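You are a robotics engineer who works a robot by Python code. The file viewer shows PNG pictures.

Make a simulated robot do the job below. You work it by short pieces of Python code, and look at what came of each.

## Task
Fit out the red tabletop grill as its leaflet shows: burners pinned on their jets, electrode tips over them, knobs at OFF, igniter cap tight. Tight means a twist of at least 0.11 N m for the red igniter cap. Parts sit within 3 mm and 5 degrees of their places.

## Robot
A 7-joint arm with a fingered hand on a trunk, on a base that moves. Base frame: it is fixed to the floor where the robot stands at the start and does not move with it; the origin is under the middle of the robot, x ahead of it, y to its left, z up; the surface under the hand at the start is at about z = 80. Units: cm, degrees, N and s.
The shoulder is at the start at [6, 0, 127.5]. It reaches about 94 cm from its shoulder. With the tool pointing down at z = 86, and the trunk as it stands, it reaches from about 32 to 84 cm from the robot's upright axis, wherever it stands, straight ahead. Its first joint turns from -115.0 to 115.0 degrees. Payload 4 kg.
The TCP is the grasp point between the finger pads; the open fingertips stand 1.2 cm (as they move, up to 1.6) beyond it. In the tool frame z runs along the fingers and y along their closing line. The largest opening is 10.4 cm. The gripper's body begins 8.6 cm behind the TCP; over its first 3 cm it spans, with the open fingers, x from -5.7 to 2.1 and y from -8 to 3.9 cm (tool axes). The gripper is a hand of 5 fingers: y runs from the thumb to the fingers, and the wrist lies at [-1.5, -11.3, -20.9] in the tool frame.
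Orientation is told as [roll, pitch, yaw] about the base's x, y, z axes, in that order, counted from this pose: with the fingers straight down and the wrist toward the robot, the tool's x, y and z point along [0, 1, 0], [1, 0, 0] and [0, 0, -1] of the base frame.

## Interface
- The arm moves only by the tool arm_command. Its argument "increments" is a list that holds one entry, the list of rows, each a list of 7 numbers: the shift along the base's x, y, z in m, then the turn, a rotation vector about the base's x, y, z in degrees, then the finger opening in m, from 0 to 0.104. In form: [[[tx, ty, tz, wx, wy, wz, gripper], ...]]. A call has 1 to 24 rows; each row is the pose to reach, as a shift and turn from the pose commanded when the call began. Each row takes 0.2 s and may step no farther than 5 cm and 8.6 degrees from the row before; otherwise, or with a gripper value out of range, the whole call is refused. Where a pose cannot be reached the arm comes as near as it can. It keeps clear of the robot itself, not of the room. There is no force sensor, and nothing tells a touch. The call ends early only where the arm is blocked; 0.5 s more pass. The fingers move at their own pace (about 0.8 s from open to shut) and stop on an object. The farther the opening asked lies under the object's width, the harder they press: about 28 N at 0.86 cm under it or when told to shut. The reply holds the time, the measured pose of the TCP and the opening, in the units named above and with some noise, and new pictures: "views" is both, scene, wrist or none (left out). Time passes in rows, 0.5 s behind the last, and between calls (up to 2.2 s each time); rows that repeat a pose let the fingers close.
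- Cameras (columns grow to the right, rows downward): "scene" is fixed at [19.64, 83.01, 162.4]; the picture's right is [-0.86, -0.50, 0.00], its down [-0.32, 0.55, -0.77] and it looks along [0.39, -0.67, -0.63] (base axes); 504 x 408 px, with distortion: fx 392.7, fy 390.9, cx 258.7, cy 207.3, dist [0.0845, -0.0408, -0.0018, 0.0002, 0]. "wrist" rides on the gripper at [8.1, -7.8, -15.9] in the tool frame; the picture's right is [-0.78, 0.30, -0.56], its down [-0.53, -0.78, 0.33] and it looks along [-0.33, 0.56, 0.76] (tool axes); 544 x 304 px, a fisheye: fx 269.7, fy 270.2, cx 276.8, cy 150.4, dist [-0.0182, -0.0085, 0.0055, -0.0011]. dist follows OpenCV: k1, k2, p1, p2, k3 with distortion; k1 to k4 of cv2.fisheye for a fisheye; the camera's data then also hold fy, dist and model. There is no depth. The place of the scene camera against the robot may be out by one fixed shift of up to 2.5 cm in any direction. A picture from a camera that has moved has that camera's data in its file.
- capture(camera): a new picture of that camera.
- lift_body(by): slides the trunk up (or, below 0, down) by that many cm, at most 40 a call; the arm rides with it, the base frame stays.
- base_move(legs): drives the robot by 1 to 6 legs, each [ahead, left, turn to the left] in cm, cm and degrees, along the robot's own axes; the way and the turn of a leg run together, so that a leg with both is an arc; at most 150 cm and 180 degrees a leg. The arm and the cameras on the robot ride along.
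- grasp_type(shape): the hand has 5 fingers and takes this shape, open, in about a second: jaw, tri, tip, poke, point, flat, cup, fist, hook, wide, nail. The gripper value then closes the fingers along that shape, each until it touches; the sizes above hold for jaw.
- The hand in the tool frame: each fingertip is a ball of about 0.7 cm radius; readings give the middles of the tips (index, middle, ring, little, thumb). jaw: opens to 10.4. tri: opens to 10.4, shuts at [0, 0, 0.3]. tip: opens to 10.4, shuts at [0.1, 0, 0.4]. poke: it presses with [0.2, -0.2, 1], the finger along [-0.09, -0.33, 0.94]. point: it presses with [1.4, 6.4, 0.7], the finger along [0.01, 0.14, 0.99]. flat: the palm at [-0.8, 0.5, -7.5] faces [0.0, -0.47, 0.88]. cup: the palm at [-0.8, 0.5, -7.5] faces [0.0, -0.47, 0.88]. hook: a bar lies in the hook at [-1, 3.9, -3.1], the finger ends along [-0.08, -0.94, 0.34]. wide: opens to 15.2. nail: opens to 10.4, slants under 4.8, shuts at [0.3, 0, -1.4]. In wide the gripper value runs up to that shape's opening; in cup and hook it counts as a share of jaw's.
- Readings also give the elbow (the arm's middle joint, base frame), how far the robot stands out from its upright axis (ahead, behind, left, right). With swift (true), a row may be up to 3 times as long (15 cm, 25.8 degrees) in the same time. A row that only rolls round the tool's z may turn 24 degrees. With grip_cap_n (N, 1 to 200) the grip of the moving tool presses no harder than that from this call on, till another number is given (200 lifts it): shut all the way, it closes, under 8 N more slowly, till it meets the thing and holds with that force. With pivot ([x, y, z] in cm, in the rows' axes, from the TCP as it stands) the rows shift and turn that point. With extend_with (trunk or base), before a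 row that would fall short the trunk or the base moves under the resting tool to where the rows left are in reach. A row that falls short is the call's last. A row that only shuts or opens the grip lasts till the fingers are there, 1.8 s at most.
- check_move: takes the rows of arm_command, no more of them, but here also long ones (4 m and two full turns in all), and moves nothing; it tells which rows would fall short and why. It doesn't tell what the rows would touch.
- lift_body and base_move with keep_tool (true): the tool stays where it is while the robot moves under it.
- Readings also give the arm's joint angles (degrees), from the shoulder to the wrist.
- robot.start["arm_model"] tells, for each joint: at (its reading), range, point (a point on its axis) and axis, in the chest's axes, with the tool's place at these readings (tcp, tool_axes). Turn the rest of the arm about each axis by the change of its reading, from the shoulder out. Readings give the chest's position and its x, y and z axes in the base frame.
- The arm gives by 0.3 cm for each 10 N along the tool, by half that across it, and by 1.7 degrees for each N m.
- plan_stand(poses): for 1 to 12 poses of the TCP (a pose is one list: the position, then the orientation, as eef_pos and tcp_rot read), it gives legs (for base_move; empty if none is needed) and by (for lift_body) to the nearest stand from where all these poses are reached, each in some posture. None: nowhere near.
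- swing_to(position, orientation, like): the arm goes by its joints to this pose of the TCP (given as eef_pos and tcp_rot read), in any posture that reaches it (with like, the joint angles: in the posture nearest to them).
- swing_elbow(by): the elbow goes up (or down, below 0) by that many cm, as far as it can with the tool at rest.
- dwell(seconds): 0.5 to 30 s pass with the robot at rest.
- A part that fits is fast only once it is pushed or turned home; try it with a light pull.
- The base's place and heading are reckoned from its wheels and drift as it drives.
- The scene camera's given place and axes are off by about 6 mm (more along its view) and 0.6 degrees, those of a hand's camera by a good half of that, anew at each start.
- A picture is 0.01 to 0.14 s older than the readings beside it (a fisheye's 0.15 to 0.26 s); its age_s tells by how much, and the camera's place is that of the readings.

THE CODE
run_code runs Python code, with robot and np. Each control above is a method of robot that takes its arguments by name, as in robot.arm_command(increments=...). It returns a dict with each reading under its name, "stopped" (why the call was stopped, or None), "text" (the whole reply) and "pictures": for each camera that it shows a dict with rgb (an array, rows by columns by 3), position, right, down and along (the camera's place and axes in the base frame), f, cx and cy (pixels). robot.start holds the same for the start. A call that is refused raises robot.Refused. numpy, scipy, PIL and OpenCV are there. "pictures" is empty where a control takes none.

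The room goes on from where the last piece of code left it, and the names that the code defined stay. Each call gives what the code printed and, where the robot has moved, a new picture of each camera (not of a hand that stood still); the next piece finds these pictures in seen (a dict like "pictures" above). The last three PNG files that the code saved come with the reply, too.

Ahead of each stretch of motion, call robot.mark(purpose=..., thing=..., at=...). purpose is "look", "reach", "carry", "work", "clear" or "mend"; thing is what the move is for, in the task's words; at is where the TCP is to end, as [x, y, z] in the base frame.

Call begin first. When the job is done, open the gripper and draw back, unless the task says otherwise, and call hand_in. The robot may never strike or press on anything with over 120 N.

Request:
begin()

```text
The code runs in /workdir/runs/start0.
time_s: 0.0
eef_pos: [33.95, -30.68, 106.68]
tcp_rot: [0.0, 0.0, 0.0]
width: 10.35
shape: jaw
fingertips: [[0.64, 5.75, 0.23], [-1.14, 5.92, 0.38], [-2.78, 5.84, -0.05], [-4.22, 5.7, -1.84], [-0.02, -5.87, 0.26]]
joint angles: [85.3, 33.8, 26.7, 117.7, -126.5, -23.3, 66.9]
elbow: [7.48, -19.46, 156.52]
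trunk travel left (down, up): [-85.5, 13.5]
robot x, y, heading: [-0.19, 0.06, 0.3]
stands out: [41.6, 27.6, 27.6, 37.9]
chest position: [-0.04, -0.07, 127.53]
chest axes: [[1.0, 0.0, -0.0005], [0.0, 1.0, 0.0006], [0.0005, -0.0006, 1.0]]
at 0 s; pictures: scene, wrist
```

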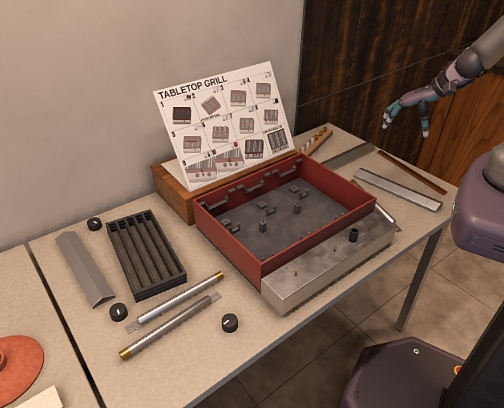

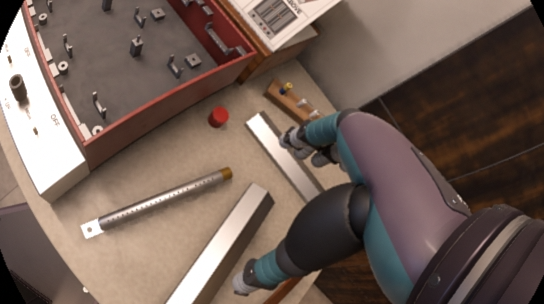

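```python
import cv2, os
from PIL import Image
print(robot.start.keys())
for k,v in robot.start['pictures'].items():
    print(k,{a:b for a,b in v.items() if a!='rgb'})
print(robot.start['arm_model'])
def sv(img,name,s=3,box=None):
    if box: img=img[box[1]:box[3],box[0]:box[2]]
    im=cv2.resize(img,None,fx=s,fy=s,interpolation=cv2.INTER_CUBIC)
    Image.fromarray(im).save(name)
P=robot.start['pictures']
sv(P['scene']['rgb'],'s.png',3)
sv(P['scene']['rgb'],'l.png',8,(145,55,305,200))
sv(P['wrist']['rgb'],'w.png',3)
print(os.listdir('.'))
```

```text
dict_keys(['stopped', 'text', 'time_s', 'eef_pos', 'tcp_rot', 'width', 'shape', 'fingertips', 'joint angles', 'elbow', 'trunk travel left (down, up)', 'robot x, y, heading', 'stands out', 'chest position', 'chest axes', 'pictures', 'arm_model'])
scene {'position': array([ 19.64,  83.01, 162.4 ]), 'right': array([-0.8646, -0.5024,  0.    ]), 'down': array([-0.3184,  0.5479, -0.7736]), 'along': array([ 0.3887, -0.6689, -0.6337]), 'f': 392.7, 'cx': 258.7, 'cy': 207.3, 'fy': 390.9, 'dist': array([ 0.0845, -0.0408, -0.0018,  0.0002,  0.    ]), 'model': 'radial', 'age_s': 0.081}
wrist {'position': array([ 26.16, -22.39, 122.65]), 'right': array([ 0.2957, -0.7776,  0.5548]), 'down': array([-0.7776, -0.5334, -0.3331]), 'along': array([ 0.555 , -0.3329, -0.7624]), 'f': 269.7, 'cx': 276.8, 'cy': 150.4, 'fy': 270.2, 'dist': array([-0.0182, -0.0085,  0.0055, -0.0011]), 'model': 'fisheye', 'age_s': 0.232}
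{'at': [85.26, 33.81, 26.67, 117.74, -126.46, -23.3, 66.85], 'range': [[-112.0, 112.0], [-18.0, 155.0], [-147.0, 147.0], [2.0, 152.0], [-164.0, 164.0], [-115.0, 115.0], [-172.0, 172.0]], 'point': [[5.94, 0.08, -9.99], [5.94, 0.08, 0.01], [6.42, -5.73, 8.74], [7.53, -19.31, 29.11], [12.34, -23.39, 19.85], [22.56, -32.06, 0.19], [26.78, -32.07, -5.4]], 'axis': [[0.0005, -0.0006, -1.0], [0.9966, 0.0827, 0.0004], [0.0456, -0.5539, 0.8313], [0.8595, 0.4458, 0.2499], [0.4293, -0.3645, -0.8264], [-0.7338, 0.3927, -0.5544], [0.6026, -0.0007, -0.7981]], 'slides': [False, False, False, False, False, False, False], 'tcp': [33.93, -30.58, -20.73], 'tool_axes': [[0.0001, 1.0, -0.0008], [1.0, -0.0001, 0.001], [0.001, -0.0008, -1.0]]}
['now.json', '.link', '.new', '.mark', 's.png', 'w.png', '.shown', 'l.png', 'printed.txt', 'pics']
at 0 s; pictures: s.png, l.png, w.png
```

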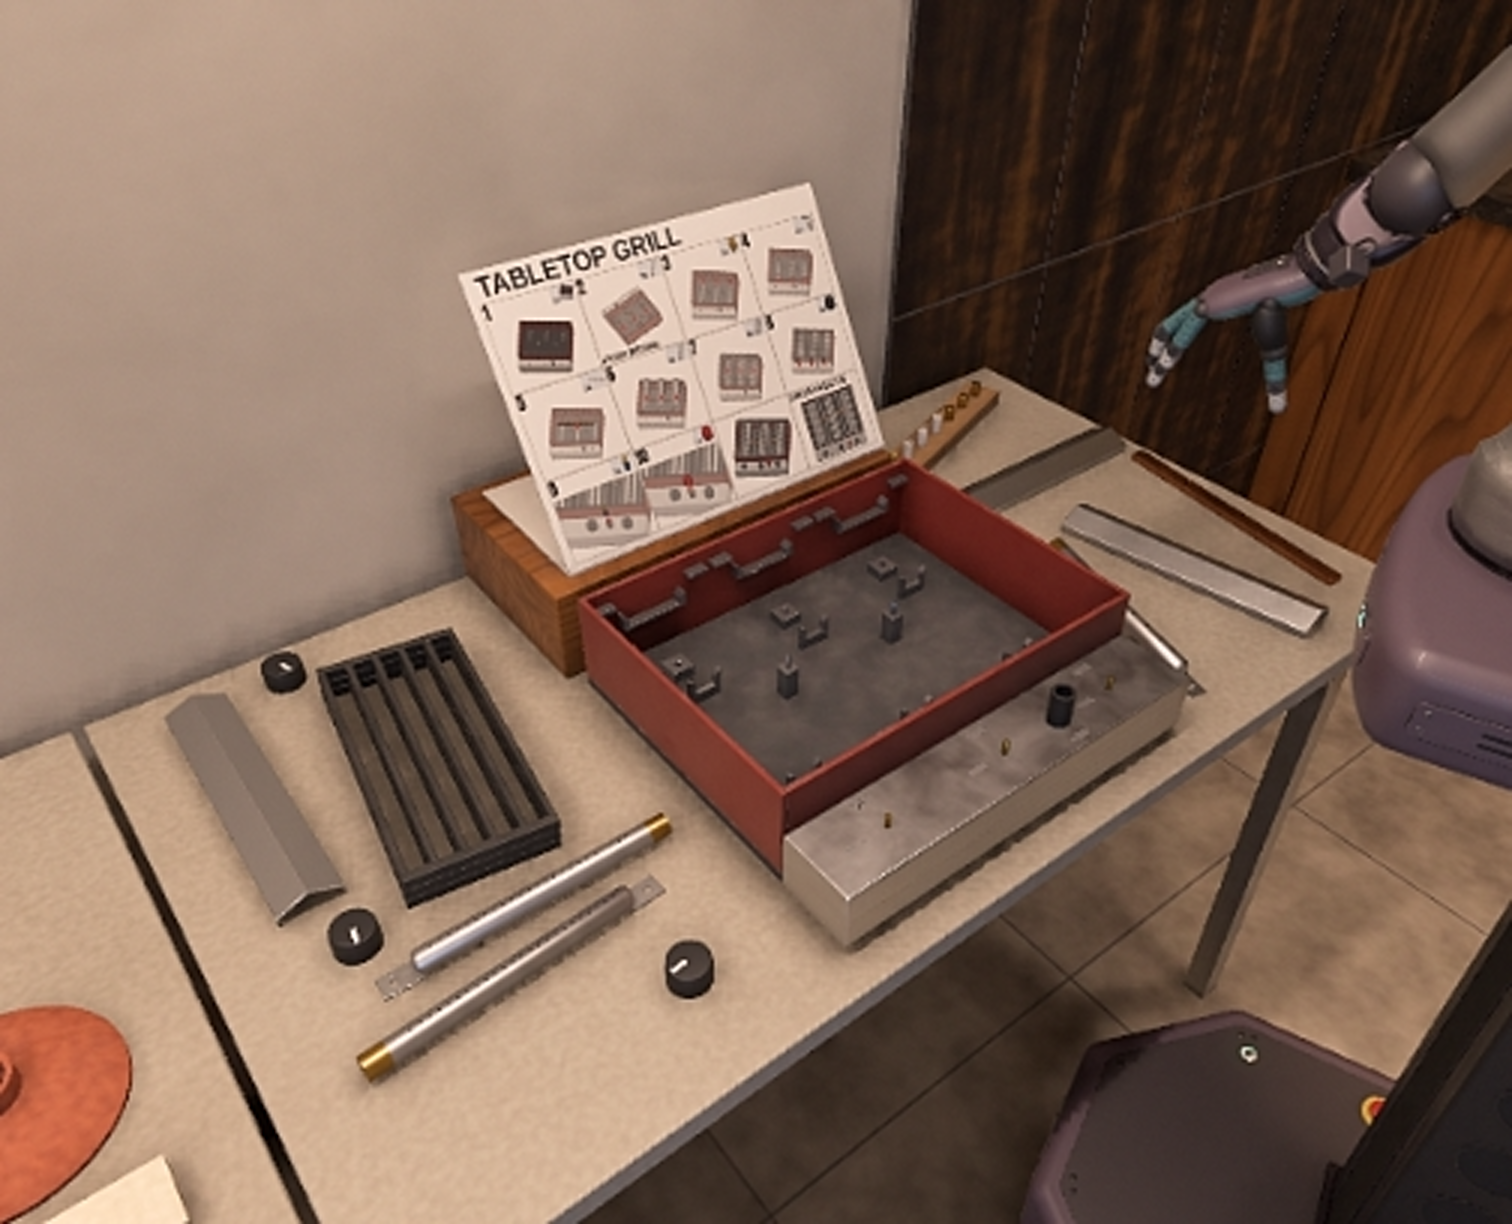

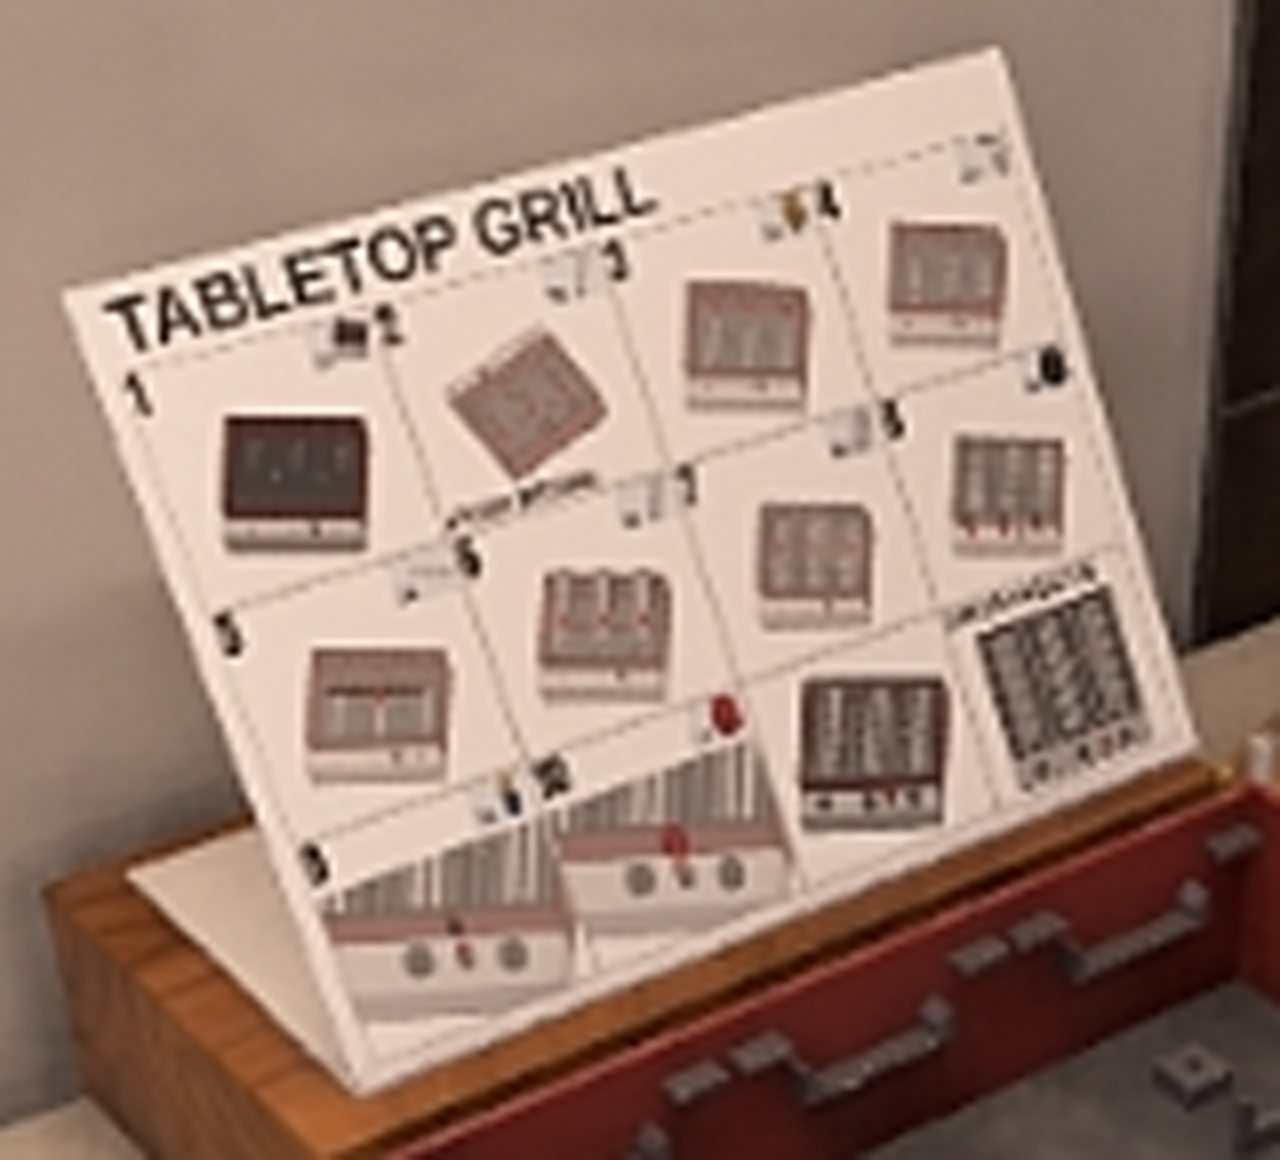

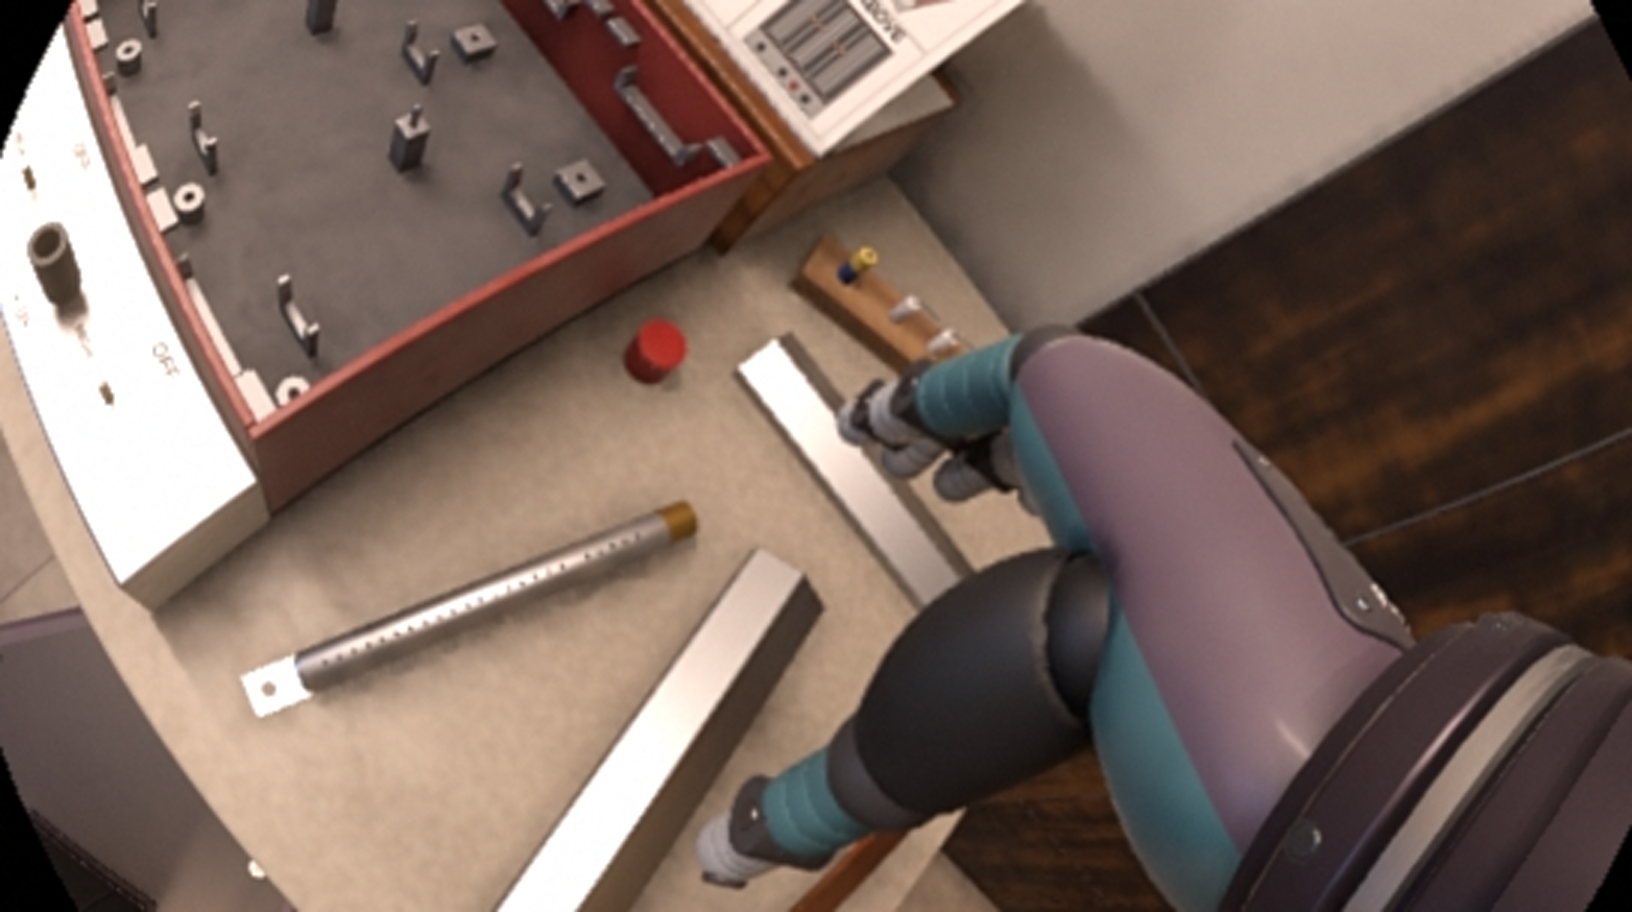

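```python
from scipy.spatial.transform import Rotation as Rot
import pickle
def camR(c): 
    R=np.array([c['right'],c['down'],c['along']],float)
    U,_,Vt=np.linalg.svd(R); return U@Vt
def camK(c): return np.array([[c['f'],0,c['cx']],[0,c['fy'],c['cy']],[0,0,1.]])
def proj(c,P):
    P=np.asarray(P,float); sh=P.shape[:-1]; P=P.reshape(-1,3)
    X=(P-c['position'])@camR(c).T
    d=c['dist']
    if c['model']=='fisheye':
        r=np.hypot(X[:,0],X[:,1])+1e-12; th=np.arctan2(r,X[:,2])
        td=th*(1+d[0]*th**2+d[1]*th**4+d[2]*th**6+d[3]*th**8)
        u=c['f']*td*X[:,0]/r+c['cx']; v=c['fy']*td*X[:,1]/r+c['cy']
    else:
        x=X[:,0]/X[:,2]; y=X[:,1]/X[:,2]; r2=x*x+y*y
        k=1+d[0]*r2+d[1]*r2**2+d[4]*r2**3
        u=c['f']*(x*k+2*d[2]*x*y+d[3]*(r2+2*x*x))+c['cx']; v=c['fy']*(y*k+d[2]*(r2+2*y*y)+2*d[3]*x*y)+c['cy']
    return np.stack([u,v],-1).reshape(sh+(2,))
def ray(c,uv):
    u,v=uv
    if c['model']=='fisheye':
        x=(u-c['cx'])/c['f']; y=(v-c['cy'])/c['fy']; td=np.hypot(x,y)+1e-12; th=td; d=c['dist']
        for i in range(30): th=td/(1+d[0]*th**2+d[1]*th**4+d[2]*th**6+d[3]*th**8)
        r=np.array([np.sin(th)*x/td,np.sin(th)*y/td,np.cos(th)])
    else:
        p=cv2.undistortPoints(np.array([[[u,v]]],float),camK(c),np.array(c['dist']))[0,0]
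        r=np.array([p[0],p[1],1.]); r/=np.linalg.norm(r)
    return camR(c).T@r
def onz(c,uv,z):
    r=ray(c,uv); return c['position']+r*(z-c['position'][2])/r[2]
def tri(obs):
    A=np.zeros((3,3)); b=np.zeros(3)
    for c,uv in obs:
        r=ray(c,uv); M=np.eye(3)-np.outer(r,r); A+=M; b+=M@c['position']
    p=np.linalg.solve(A,b)
    return p,[np.round(proj(c,p)-np.array(uv),1) for c,uv in obs]
def un(x,y,s=3,box=(0,0)): return ((x+.5)/s-.5+box[0],(y+.5)/s-.5+box[1])
def ortho(c,z,xr,yr,s=20,name=None,grid=1,img=None):
    # top view: image up = +x, image left = +y
    xs=np.arange(xr[1],xr[0],-1/s); ys=np.arange(yr[1],yr[0],-1/s)
    X,Y=np.meshgrid(xs,ys,indexing='ij')
    uv=proj(c,np.stack([X,Y,np.full_like(X,z)],-1)).astype(np.float32)
    im=cv2.remap(c['rgb'] if img is None else img,uv[...,0],uv[...,1],cv2.INTER_CUBIC)
    im=np.ascontiguousarray(im)
    if grid:
        for x in np.arange(np.ceil(xr[0]/grid)*grid,xr[1]+1e-6,grid):
            r=int(round((xr[1]-x)*s)); cv2.line(im,(0,r),(8,r),(0,255,0),1); cv2.putText(im,'%g'%x,(10,r+4),0,0.4,(0,255,0),1)
            for y in np.arange(np.ceil(yr[0]/grid)*grid,yr[1]+1e-6,grid):
                q=int(round((yr[1]-y)*s)); cv2.circle(im,(q,r),1,(0,255,0),-1)
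        for y in np.arange(np.ceil(yr[0]/grid)*grid,yr[1]+1e-6,grid):
            q=int(round((yr[1]-y)*s)); cv2.putText(im,'%g'%y,(q-8,12),0,0.4,(0,255,0),1)
    if name: Image.fromarray(im).save(name)
    return im
def capavg(cam,n=6):
    L=[robot.capture(camera=cam) for i in range(n)]
    ps=[r['pictures'][cam] for r in L]
    c=dict(ps[-1]); c['rgb']=np.mean([p['rgb'].astype(float) for p in ps],0).round().astype(np.uint8)
    for k in ['position','right','down','along']: c[k]=np.mean([p[k] for p in ps],0)
    c['tcp']=np.mean([r['eef_pos'] for r in L],0) if 'eef_pos' in L[-1] else None
    c['reps']=L
    return c
S0=capavg('scene',8); W0=capavg('wrist',8)
print(S0['reps'][-1]['text'])
print([np.round(r['pictures']['wrist']['position'],2) for r in W0['reps']])
sv(S0['rgb'],'l.png',8,(145,55,305,200))
ortho(S0,80,(15,85),(-50,65),12,'o.png',5)
ortho(W0,80,(15,85),(-50,10),16,'o2.png',5)
```

```text
taken
[array([ 26.16, -22.39, 122.65]), array([ 26.16, -22.39, 122.65]), array([ 26.16, -22.39, 122.65]), array([ 26.16, -22.39, 122.65]), array([ 26.16, -22.39, 122.65]), array([ 26.16, -22.39, 122.65]), array([ 26.16, -22.39, 122.65]), array([ 26.16, -22.39, 122.65])]
at 0 s; pictures: l.png, o.png, o2.png
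```

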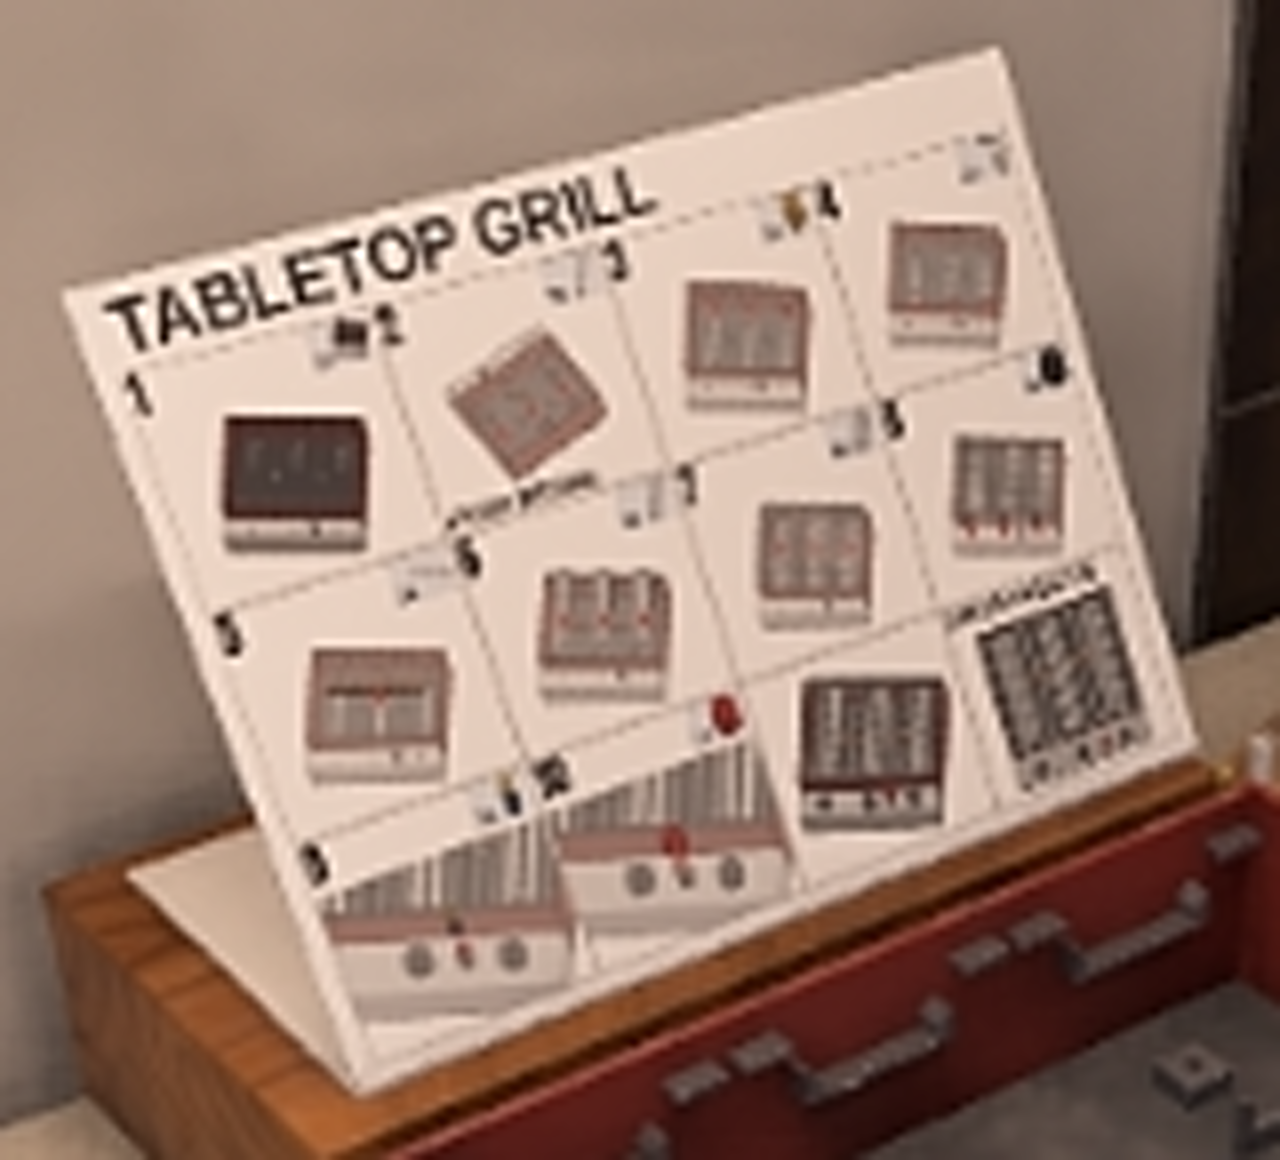

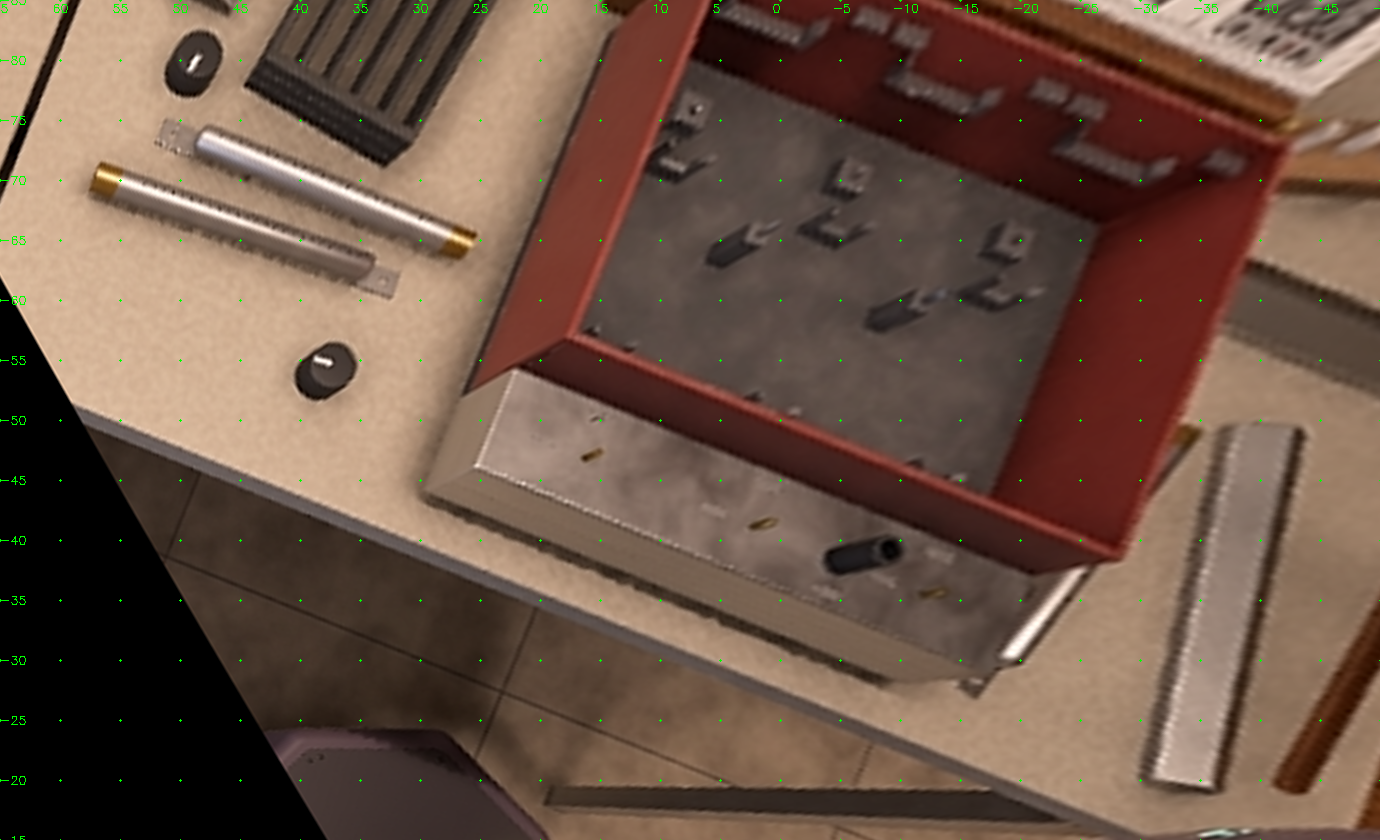

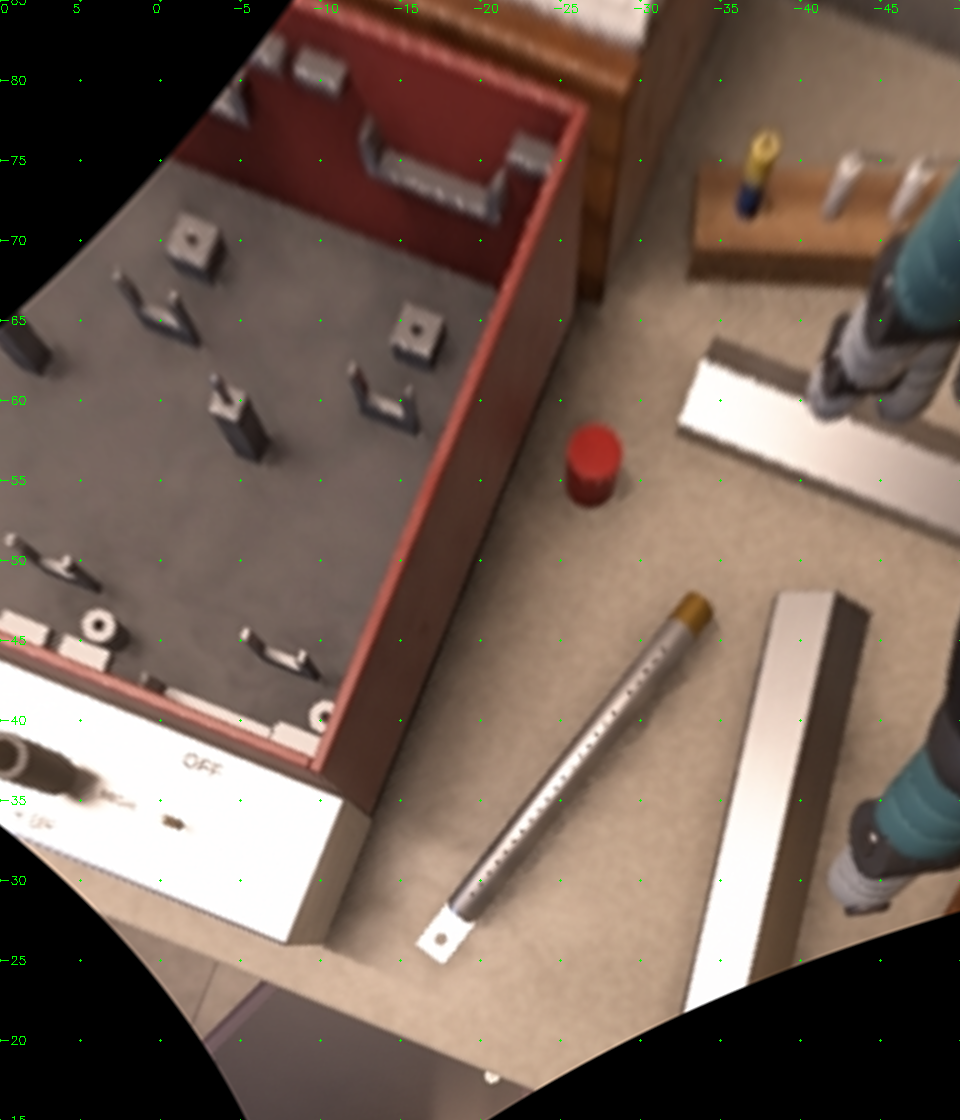

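```python
ortho(S0,80,(10,115),(-75,70),10,'o.png',5)
sv(S0['rgb'],'a.png',7,(280,110,470,250))
sv(S0['rgb'],'b.png',6,(40,190,260,380))
for nm,a,b in [('rim FR',(1127,597),(256,432)),('rim BR',(904,459),(770,157)),('battery tube',(1064,692),(49,243)),('post tip',(895,606),(418,107)),('pad R',(881,564),(580,178)),('pad M',(786,610),(474,38)),('stem R',(1110,677),(104,383)),('tent corner',(1080,505),(758,549))]:
    print(nm,tri([(S0,un(*a)),(W0,un(*b))]))
```

```text
rim FR (array([ 35.18632379, -12.96724298,  90.78150932]), [array([2.4, 1.3]), array([ 3.4, -5.3])])
rim BR (array([ 65.73203903, -25.62261825,  90.62458545]), [array([0.3, 0.8]), array([ 1.3, -1. ])])
battery tube (array([35.97363345,  2.32630109, 89.9462817 ]), [array([2.5, 1.5]), array([ 3.2, -4.6])])
post tip (array([56.98127787, -6.05157868, 85.88586134]), [array([0.7, 0.9]), array([ 1.3, -1.4])])
pad R (array([ 63.29986962, -16.37221774,  82.07792694]), [array([1. , 1.5]), array([ 2.3, -2.2])])
pad M (array([68.20757326, -3.12714189, 82.54856463]), [array([1. , 1.6]), array([ 2.1, -2. ])])
stem R (array([33.39786191, -4.23970787, 87.83766503]), [array([2.9, 1.4]), array([ 3.3, -5.4])])
tent corner (array([ 47.24768719, -37.7746627 ,  83.02925517]), [array([1.7, 1.6]), array([ 2.9, -3.7])])
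at 0 s; pictures: o.png, a.png, b.png
```

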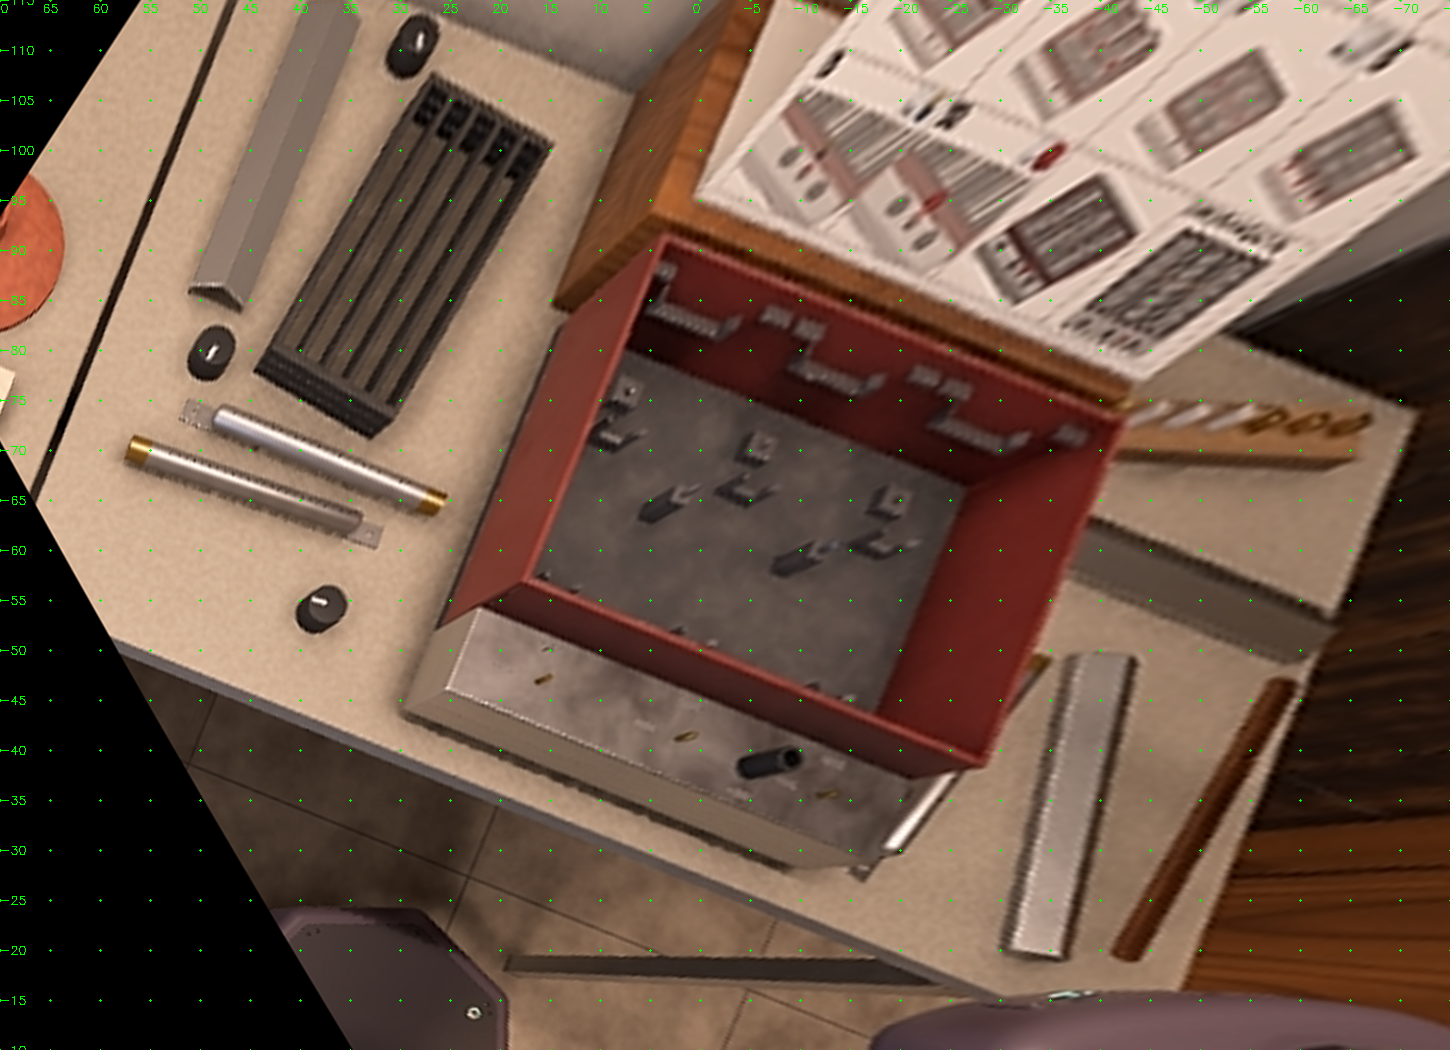

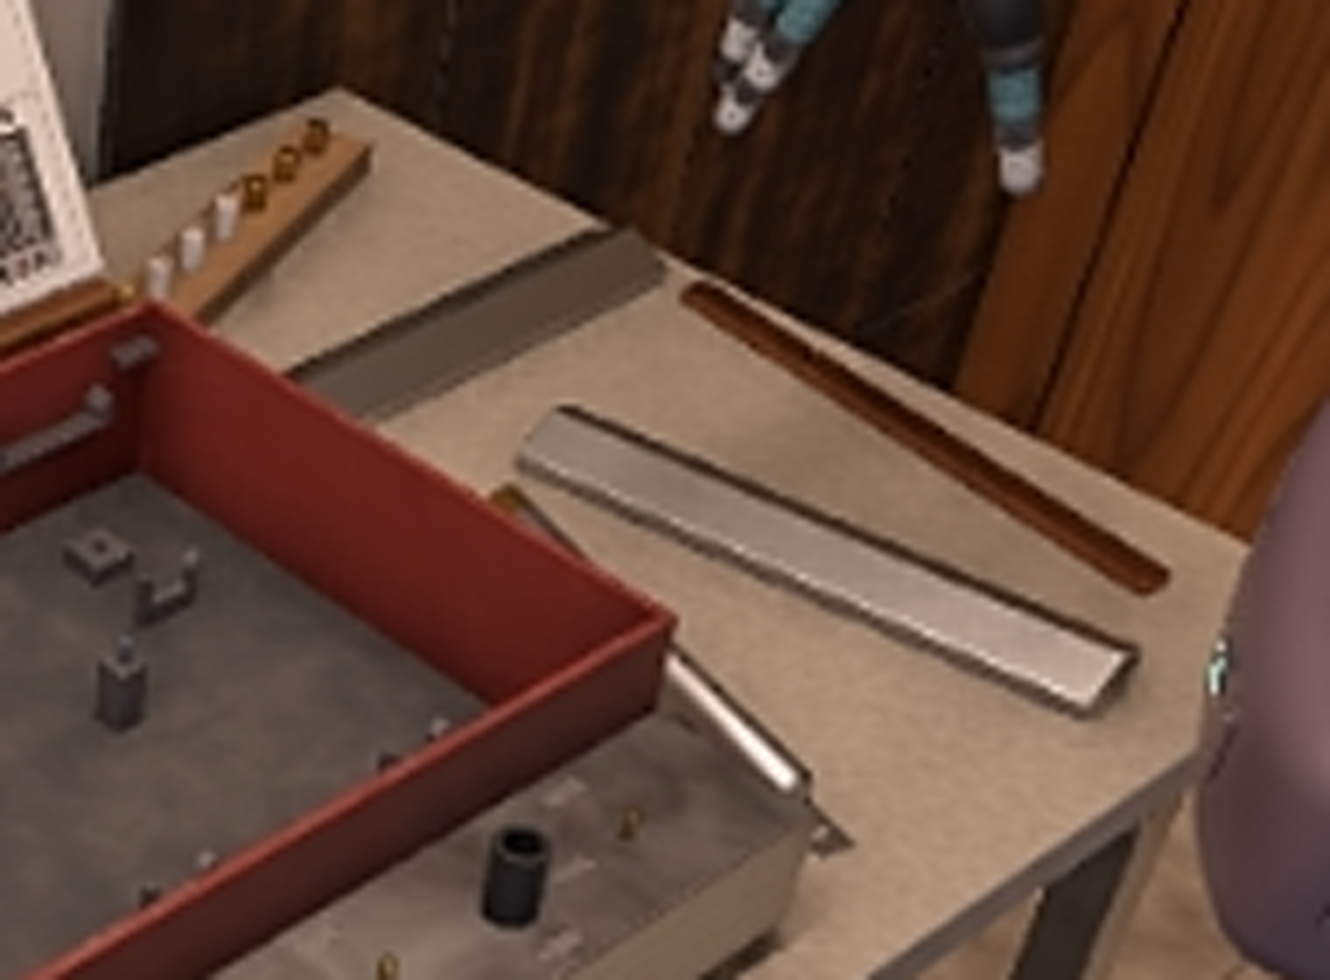

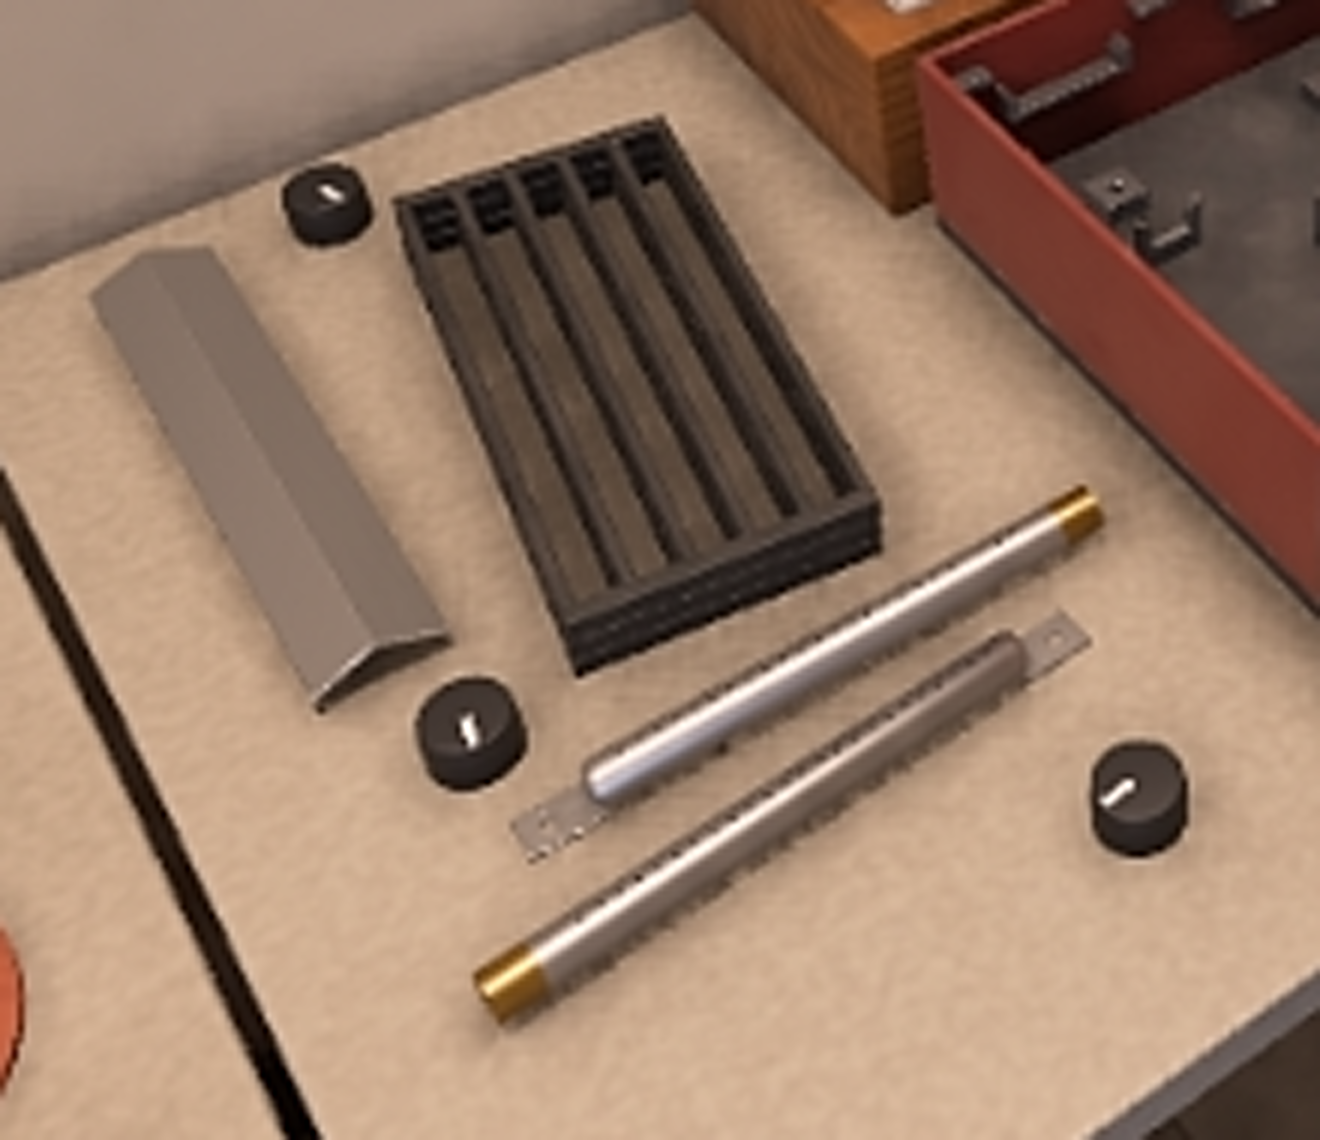

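```python
from scipy.optimize import least_squares
R0=np.array([[0,1,0],[1,0,0],[0,0,-1.]]).T
def Rm(rpy): return Rot.from_euler('xyz',rpy,degrees=True).as_matrix()@R0
def rpy(R): return Rot.from_matrix(R@R0.T).as_euler('xyz',degrees=True)
st=robot.start
Rt=Rm(st['tcp_rot']); pt=np.array(st['eef_pos'])
CAMP=Rt.T@(W0['position']-pt); CAMR=camR(W0)@Rt   # rows: right, down, along in tool frame
print(CAMP,CAMR)
def wcam(p,R,rgb=None):
    c={k:W0[k] for k in ['f','fy','cx','cy','dist','model']}
    c['position']=np.asarray(p,float)+R@CAMP; M=CAMR@R.T
    c['right'],c['down'],c['along']=M; c['rgb']=rgb
    return c
print('leaflet BR',tri([(S0,un(887,450)),(W0,un(815,158))]))
px=[un(x,y,8,(145,55)) for x,y in [(62,290),(998,44),(1200,760),(358,1098)]]
def lf(x):
    o=np.array([x[0],x[1],x[2]]); a=np.radians(x[3]); t=np.radians(x[4])
    u=np.array([np.cos(a),np.sin(a),0]); v=np.array([-np.sin(a),np.cos(a),0]); up=u*np.sin(t)+np.array([0,0,np.cos(t)])
    return np.array([o+v*x[5]+up*x[6],o+up*x[6],o,o+v*x[5]])
r=least_squares(lambda x:np.r_[(proj(S0,lf(x))-px).ravel(),10*(x[2]-90)],[70,-28,90,-22,30,40,30])
print(r.x,r.fun,lf(r.x)); LF=lf(r.x)
print(open('now.json').read()[:600]); print(os.listdir('pics'))
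print(W0['reps'][-1].keys())
```

```text
[  8.29  -7.79 -15.97] [[-0.77762966  0.29572743 -0.55483096]
 [-0.53335952 -0.77754088  0.3331033 ]
 [-0.33289597  0.55495538  0.76236789]]
leaflet BR (array([ 69.20158555, -28.16663996,  89.73145067]), [array([0. , 0.1]), array([ 0.2, -0.1])])
[ 69.42237601 -27.79835544  90.         -23.28826273  29.66288677
  41.97182411  30.73366208] [-1.93285449e-01 -1.83247992e-01  1.65635207e-01  2.46764485e-01
 -1.57282858e-01 -1.15403066e-01  1.95263223e-01  7.04031248e-02
  1.16605747e-08] [[ 99.98701328   4.74054378 116.70608526]
 [ 83.39314426 -33.81172632 116.70608526]
 [ 69.42237601 -27.79835544  90.        ]
 [ 86.01624503  10.75391466  90.        ]]
{"scene": "pics/001_scene", "wrist": "pics/001_wrist"}
['001_scene.png', '016_wrist.json', '009_scene.png', '000_scene.png', '006_scene.png', '009_scene.json', '002_scene.png', '007_scene.png', '010_wrist.png', '000_wrist.json', '000_scene.json', '001_wrist.json', '014_wrist.json', '005_scene.png', '001_wrist.png', '013_wrist.png', '017_wrist.json', '005_scene.json', '003_scene.json', '003_scene.png', '000_wrist.png', '006_scene.json', '014_wrist.png', '012_wrist.json', '012_wrist.png', '007_scene.json', '015_wrist.json', '008_scene.png', '017_wrist.png', '004_scene.json', '015_wrist.png', '016_wrist.png', '002_scene.json', '004_scene.png', '008_scene.json', '011_wrist.png', '010_wrist.json', '001_scene.json', '011_wrist.json', '013_wrist.json']
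dict_keys(['stopped', 'text', 'taken', 'pictures'])
at 0 s; pictures: none, as the robot has not moved
```

```python
from scipy.spatial.transform import Slerp
class G: pass
g=G(); g.p=np.array([33.92,-30.66,106.74]); g.R=Rm([0,0,0]); g.w=10.4; g.last=st; g.log=[]
def rows_for(wps,step=4.0,ang=7.5,p0=None,R0_=None,w0=None,ease=True):
    # wps: list of (pos, R or rpy or None, width or None[, step])
    p=g.p.copy() if p0 is None else np.array(p0,float); R=g.R.copy() if R0_ is None else R0_; w=g.w if w0 is None else w0
    out=[]
    for wp in wps:
        q=p if wp[0] is None else np.array(wp[0],float)
        Q=R if wp[1] is None else (np.array(wp[1]) if np.ndim(wp[1])==2 else Rm(wp[1]))
        w2=w if len(wp)<3 or wp[2] is None else wp[2]
        stp=wp[3] if len(wp)>3 else step
        rv=Rot.from_matrix(Q@R.T).as_rotvec()
        n=max(1,int(np.ceil(max(np.linalg.norm(q-p)/stp,np.degrees(np.linalg.norm(rv))/(ang*min(1,stp/2.0)))-1e-9)))
        for i in range(1,n+1):
            t=i/n; out.append((p+(q-p)*t,Rot.from_rotvec(rv*t).as_matrix()@R,w+(w2-w)*t))
        p,R,w=q,Q,w2
    return out
def enc(rs,p,R):
    return [[[float(a) for a in np.r_[(q-p)/100,Rot.from_matrix(Q@R.T).as_rotvec(degrees=True),min(0.104 if g.last.get('shape')!='wide' else .152,max(0,w/100))]] for q,Q,w in rs]]
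def brief(r):
    print('t',r.get('time_s'),'pos',r['eef_pos'],'rot',r['tcp_rot'],'w',r['width'],'| cmd',np.round(g.p,2),np.round(rpy(g.R),1),'| q',r['joint angles'],'STOP: %s'%r['stopped'] if r['stopped'] else '')
def sync(r=None):
    r=r or g.last; g.p=np.array(r['eef_pos'],float); g.R=Rm(r['tcp_rot'])
def send(rs,**kw):
    k=int(np.ceil(len(rs)/24)); n=int(np.ceil(len(rs)/k))
    for i in range(0,len(rs),n):
        ch=rs[i:i+n]
        r=robot.arm_command(increments=enc(ch,g.p,g.R),**kw)
        g.p,g.R,g.w=ch[-1][0].copy(),ch[-1][1].copy(),ch[-1][2]; g.last=r; g.log.append((g.p.copy(),g.R.copy(),r))
        brief(r)
        if r['stopped'] or 'short' in r['text']:
            print(r['text']); sync(r); raise RuntimeError('stopped')
    return r
def go(wps,step=4.0,ang=7.5,**kw): return send(rows_for(wps,step,ang),**kw)
def chk(wps):
    rs=[];p,R=g.p,g.R
    for wp in wps:
        p=p if wp[0] is None else np.array(wp[0],float); R=R if wp[1] is None else (np.array(wp[1]) if np.ndim(wp[1])==2 else Rm(wp[1])); rs.append((p,R,5))
    r=robot.check_move(increments=enc(rs,g.p,g.R)); print(r['text']); return r
V={'W0':W0,'S0':S0}
def snap(name,n=4,cam='wrist'):
    c=capavg(cam,n); c.pop('reps'); c['rd']={k:v for k,v in g.last.items() if k not in('pictures','text')}; c['cmd']=(g.p.copy(),g.R.copy()); V[name]=c; return c
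cen=LF.mean(0); nrm=np.cross(LF[1]-LF[0],LF[3]-LF[0]); nrm/=np.linalg.norm(nrm); 
if nrm[0]>0: nrm=-nrm
ims=[]
for o,cp in [((0,-30,-25),(58,2,120)),((25,-30,-45),(60,-2,120)),((35,-25,-55),(62,-3,118)),((35,-30,-45),(66,5,120))]:
    R=Rm(o); p=np.array(cp)-R@CAMP; c=wcam(p,R); im=W0['rgb'].copy()//2
    for i in range(4):
        pts=proj(c,np.linspace(LF[i],LF[(i+1)%4],20)); cv2.polylines(im,[pts.astype(np.int32)],False,(0,255,0),1)
    ims.append(im); print(o,p.round(1),'tcp dist',(p-cen)@nrm,'tips',[round((p+R@np.array(t)-cen)@nrm,1) for t in st['fingertips']])
sv(np.vstack([np.hstack(ims[:2]),np.hstack(ims[2:])]),'a.png',1.4)
```

```text
(0, -30, -25) [ 67.8 -11.7 110.1] tcp dist 16.70390647464658 tips [np.float64(13.6), np.float64(13.4), np.float64(13.9), np.float64(15.5), np.float64(19.4)]
(25, -30, -45) [ 70.6 -13.7 108.3] tcp dist 12.995748928977095 tips [np.float64(10.2), np.float64(9.9), np.float64(10.2), np.float64(11.8), np.float64(15.4)]
(35, -25, -55) [ 72.3 -13.6 105.1] tcp dist 10.056138746738542 tips [np.float64(7.2), np.float64(6.9), np.float64(7.2), np.float64(8.8), np.float64(12.5)]
(35, -30, -45) [ 78.8  -4.4 108.4] tcp dist 9.721281574095203 tips [np.float64(7.1), np.float64(6.5), np.float64(6.5), np.float64(7.8), np.float64(12.1)]
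at 0 s; pictures: a.png
```

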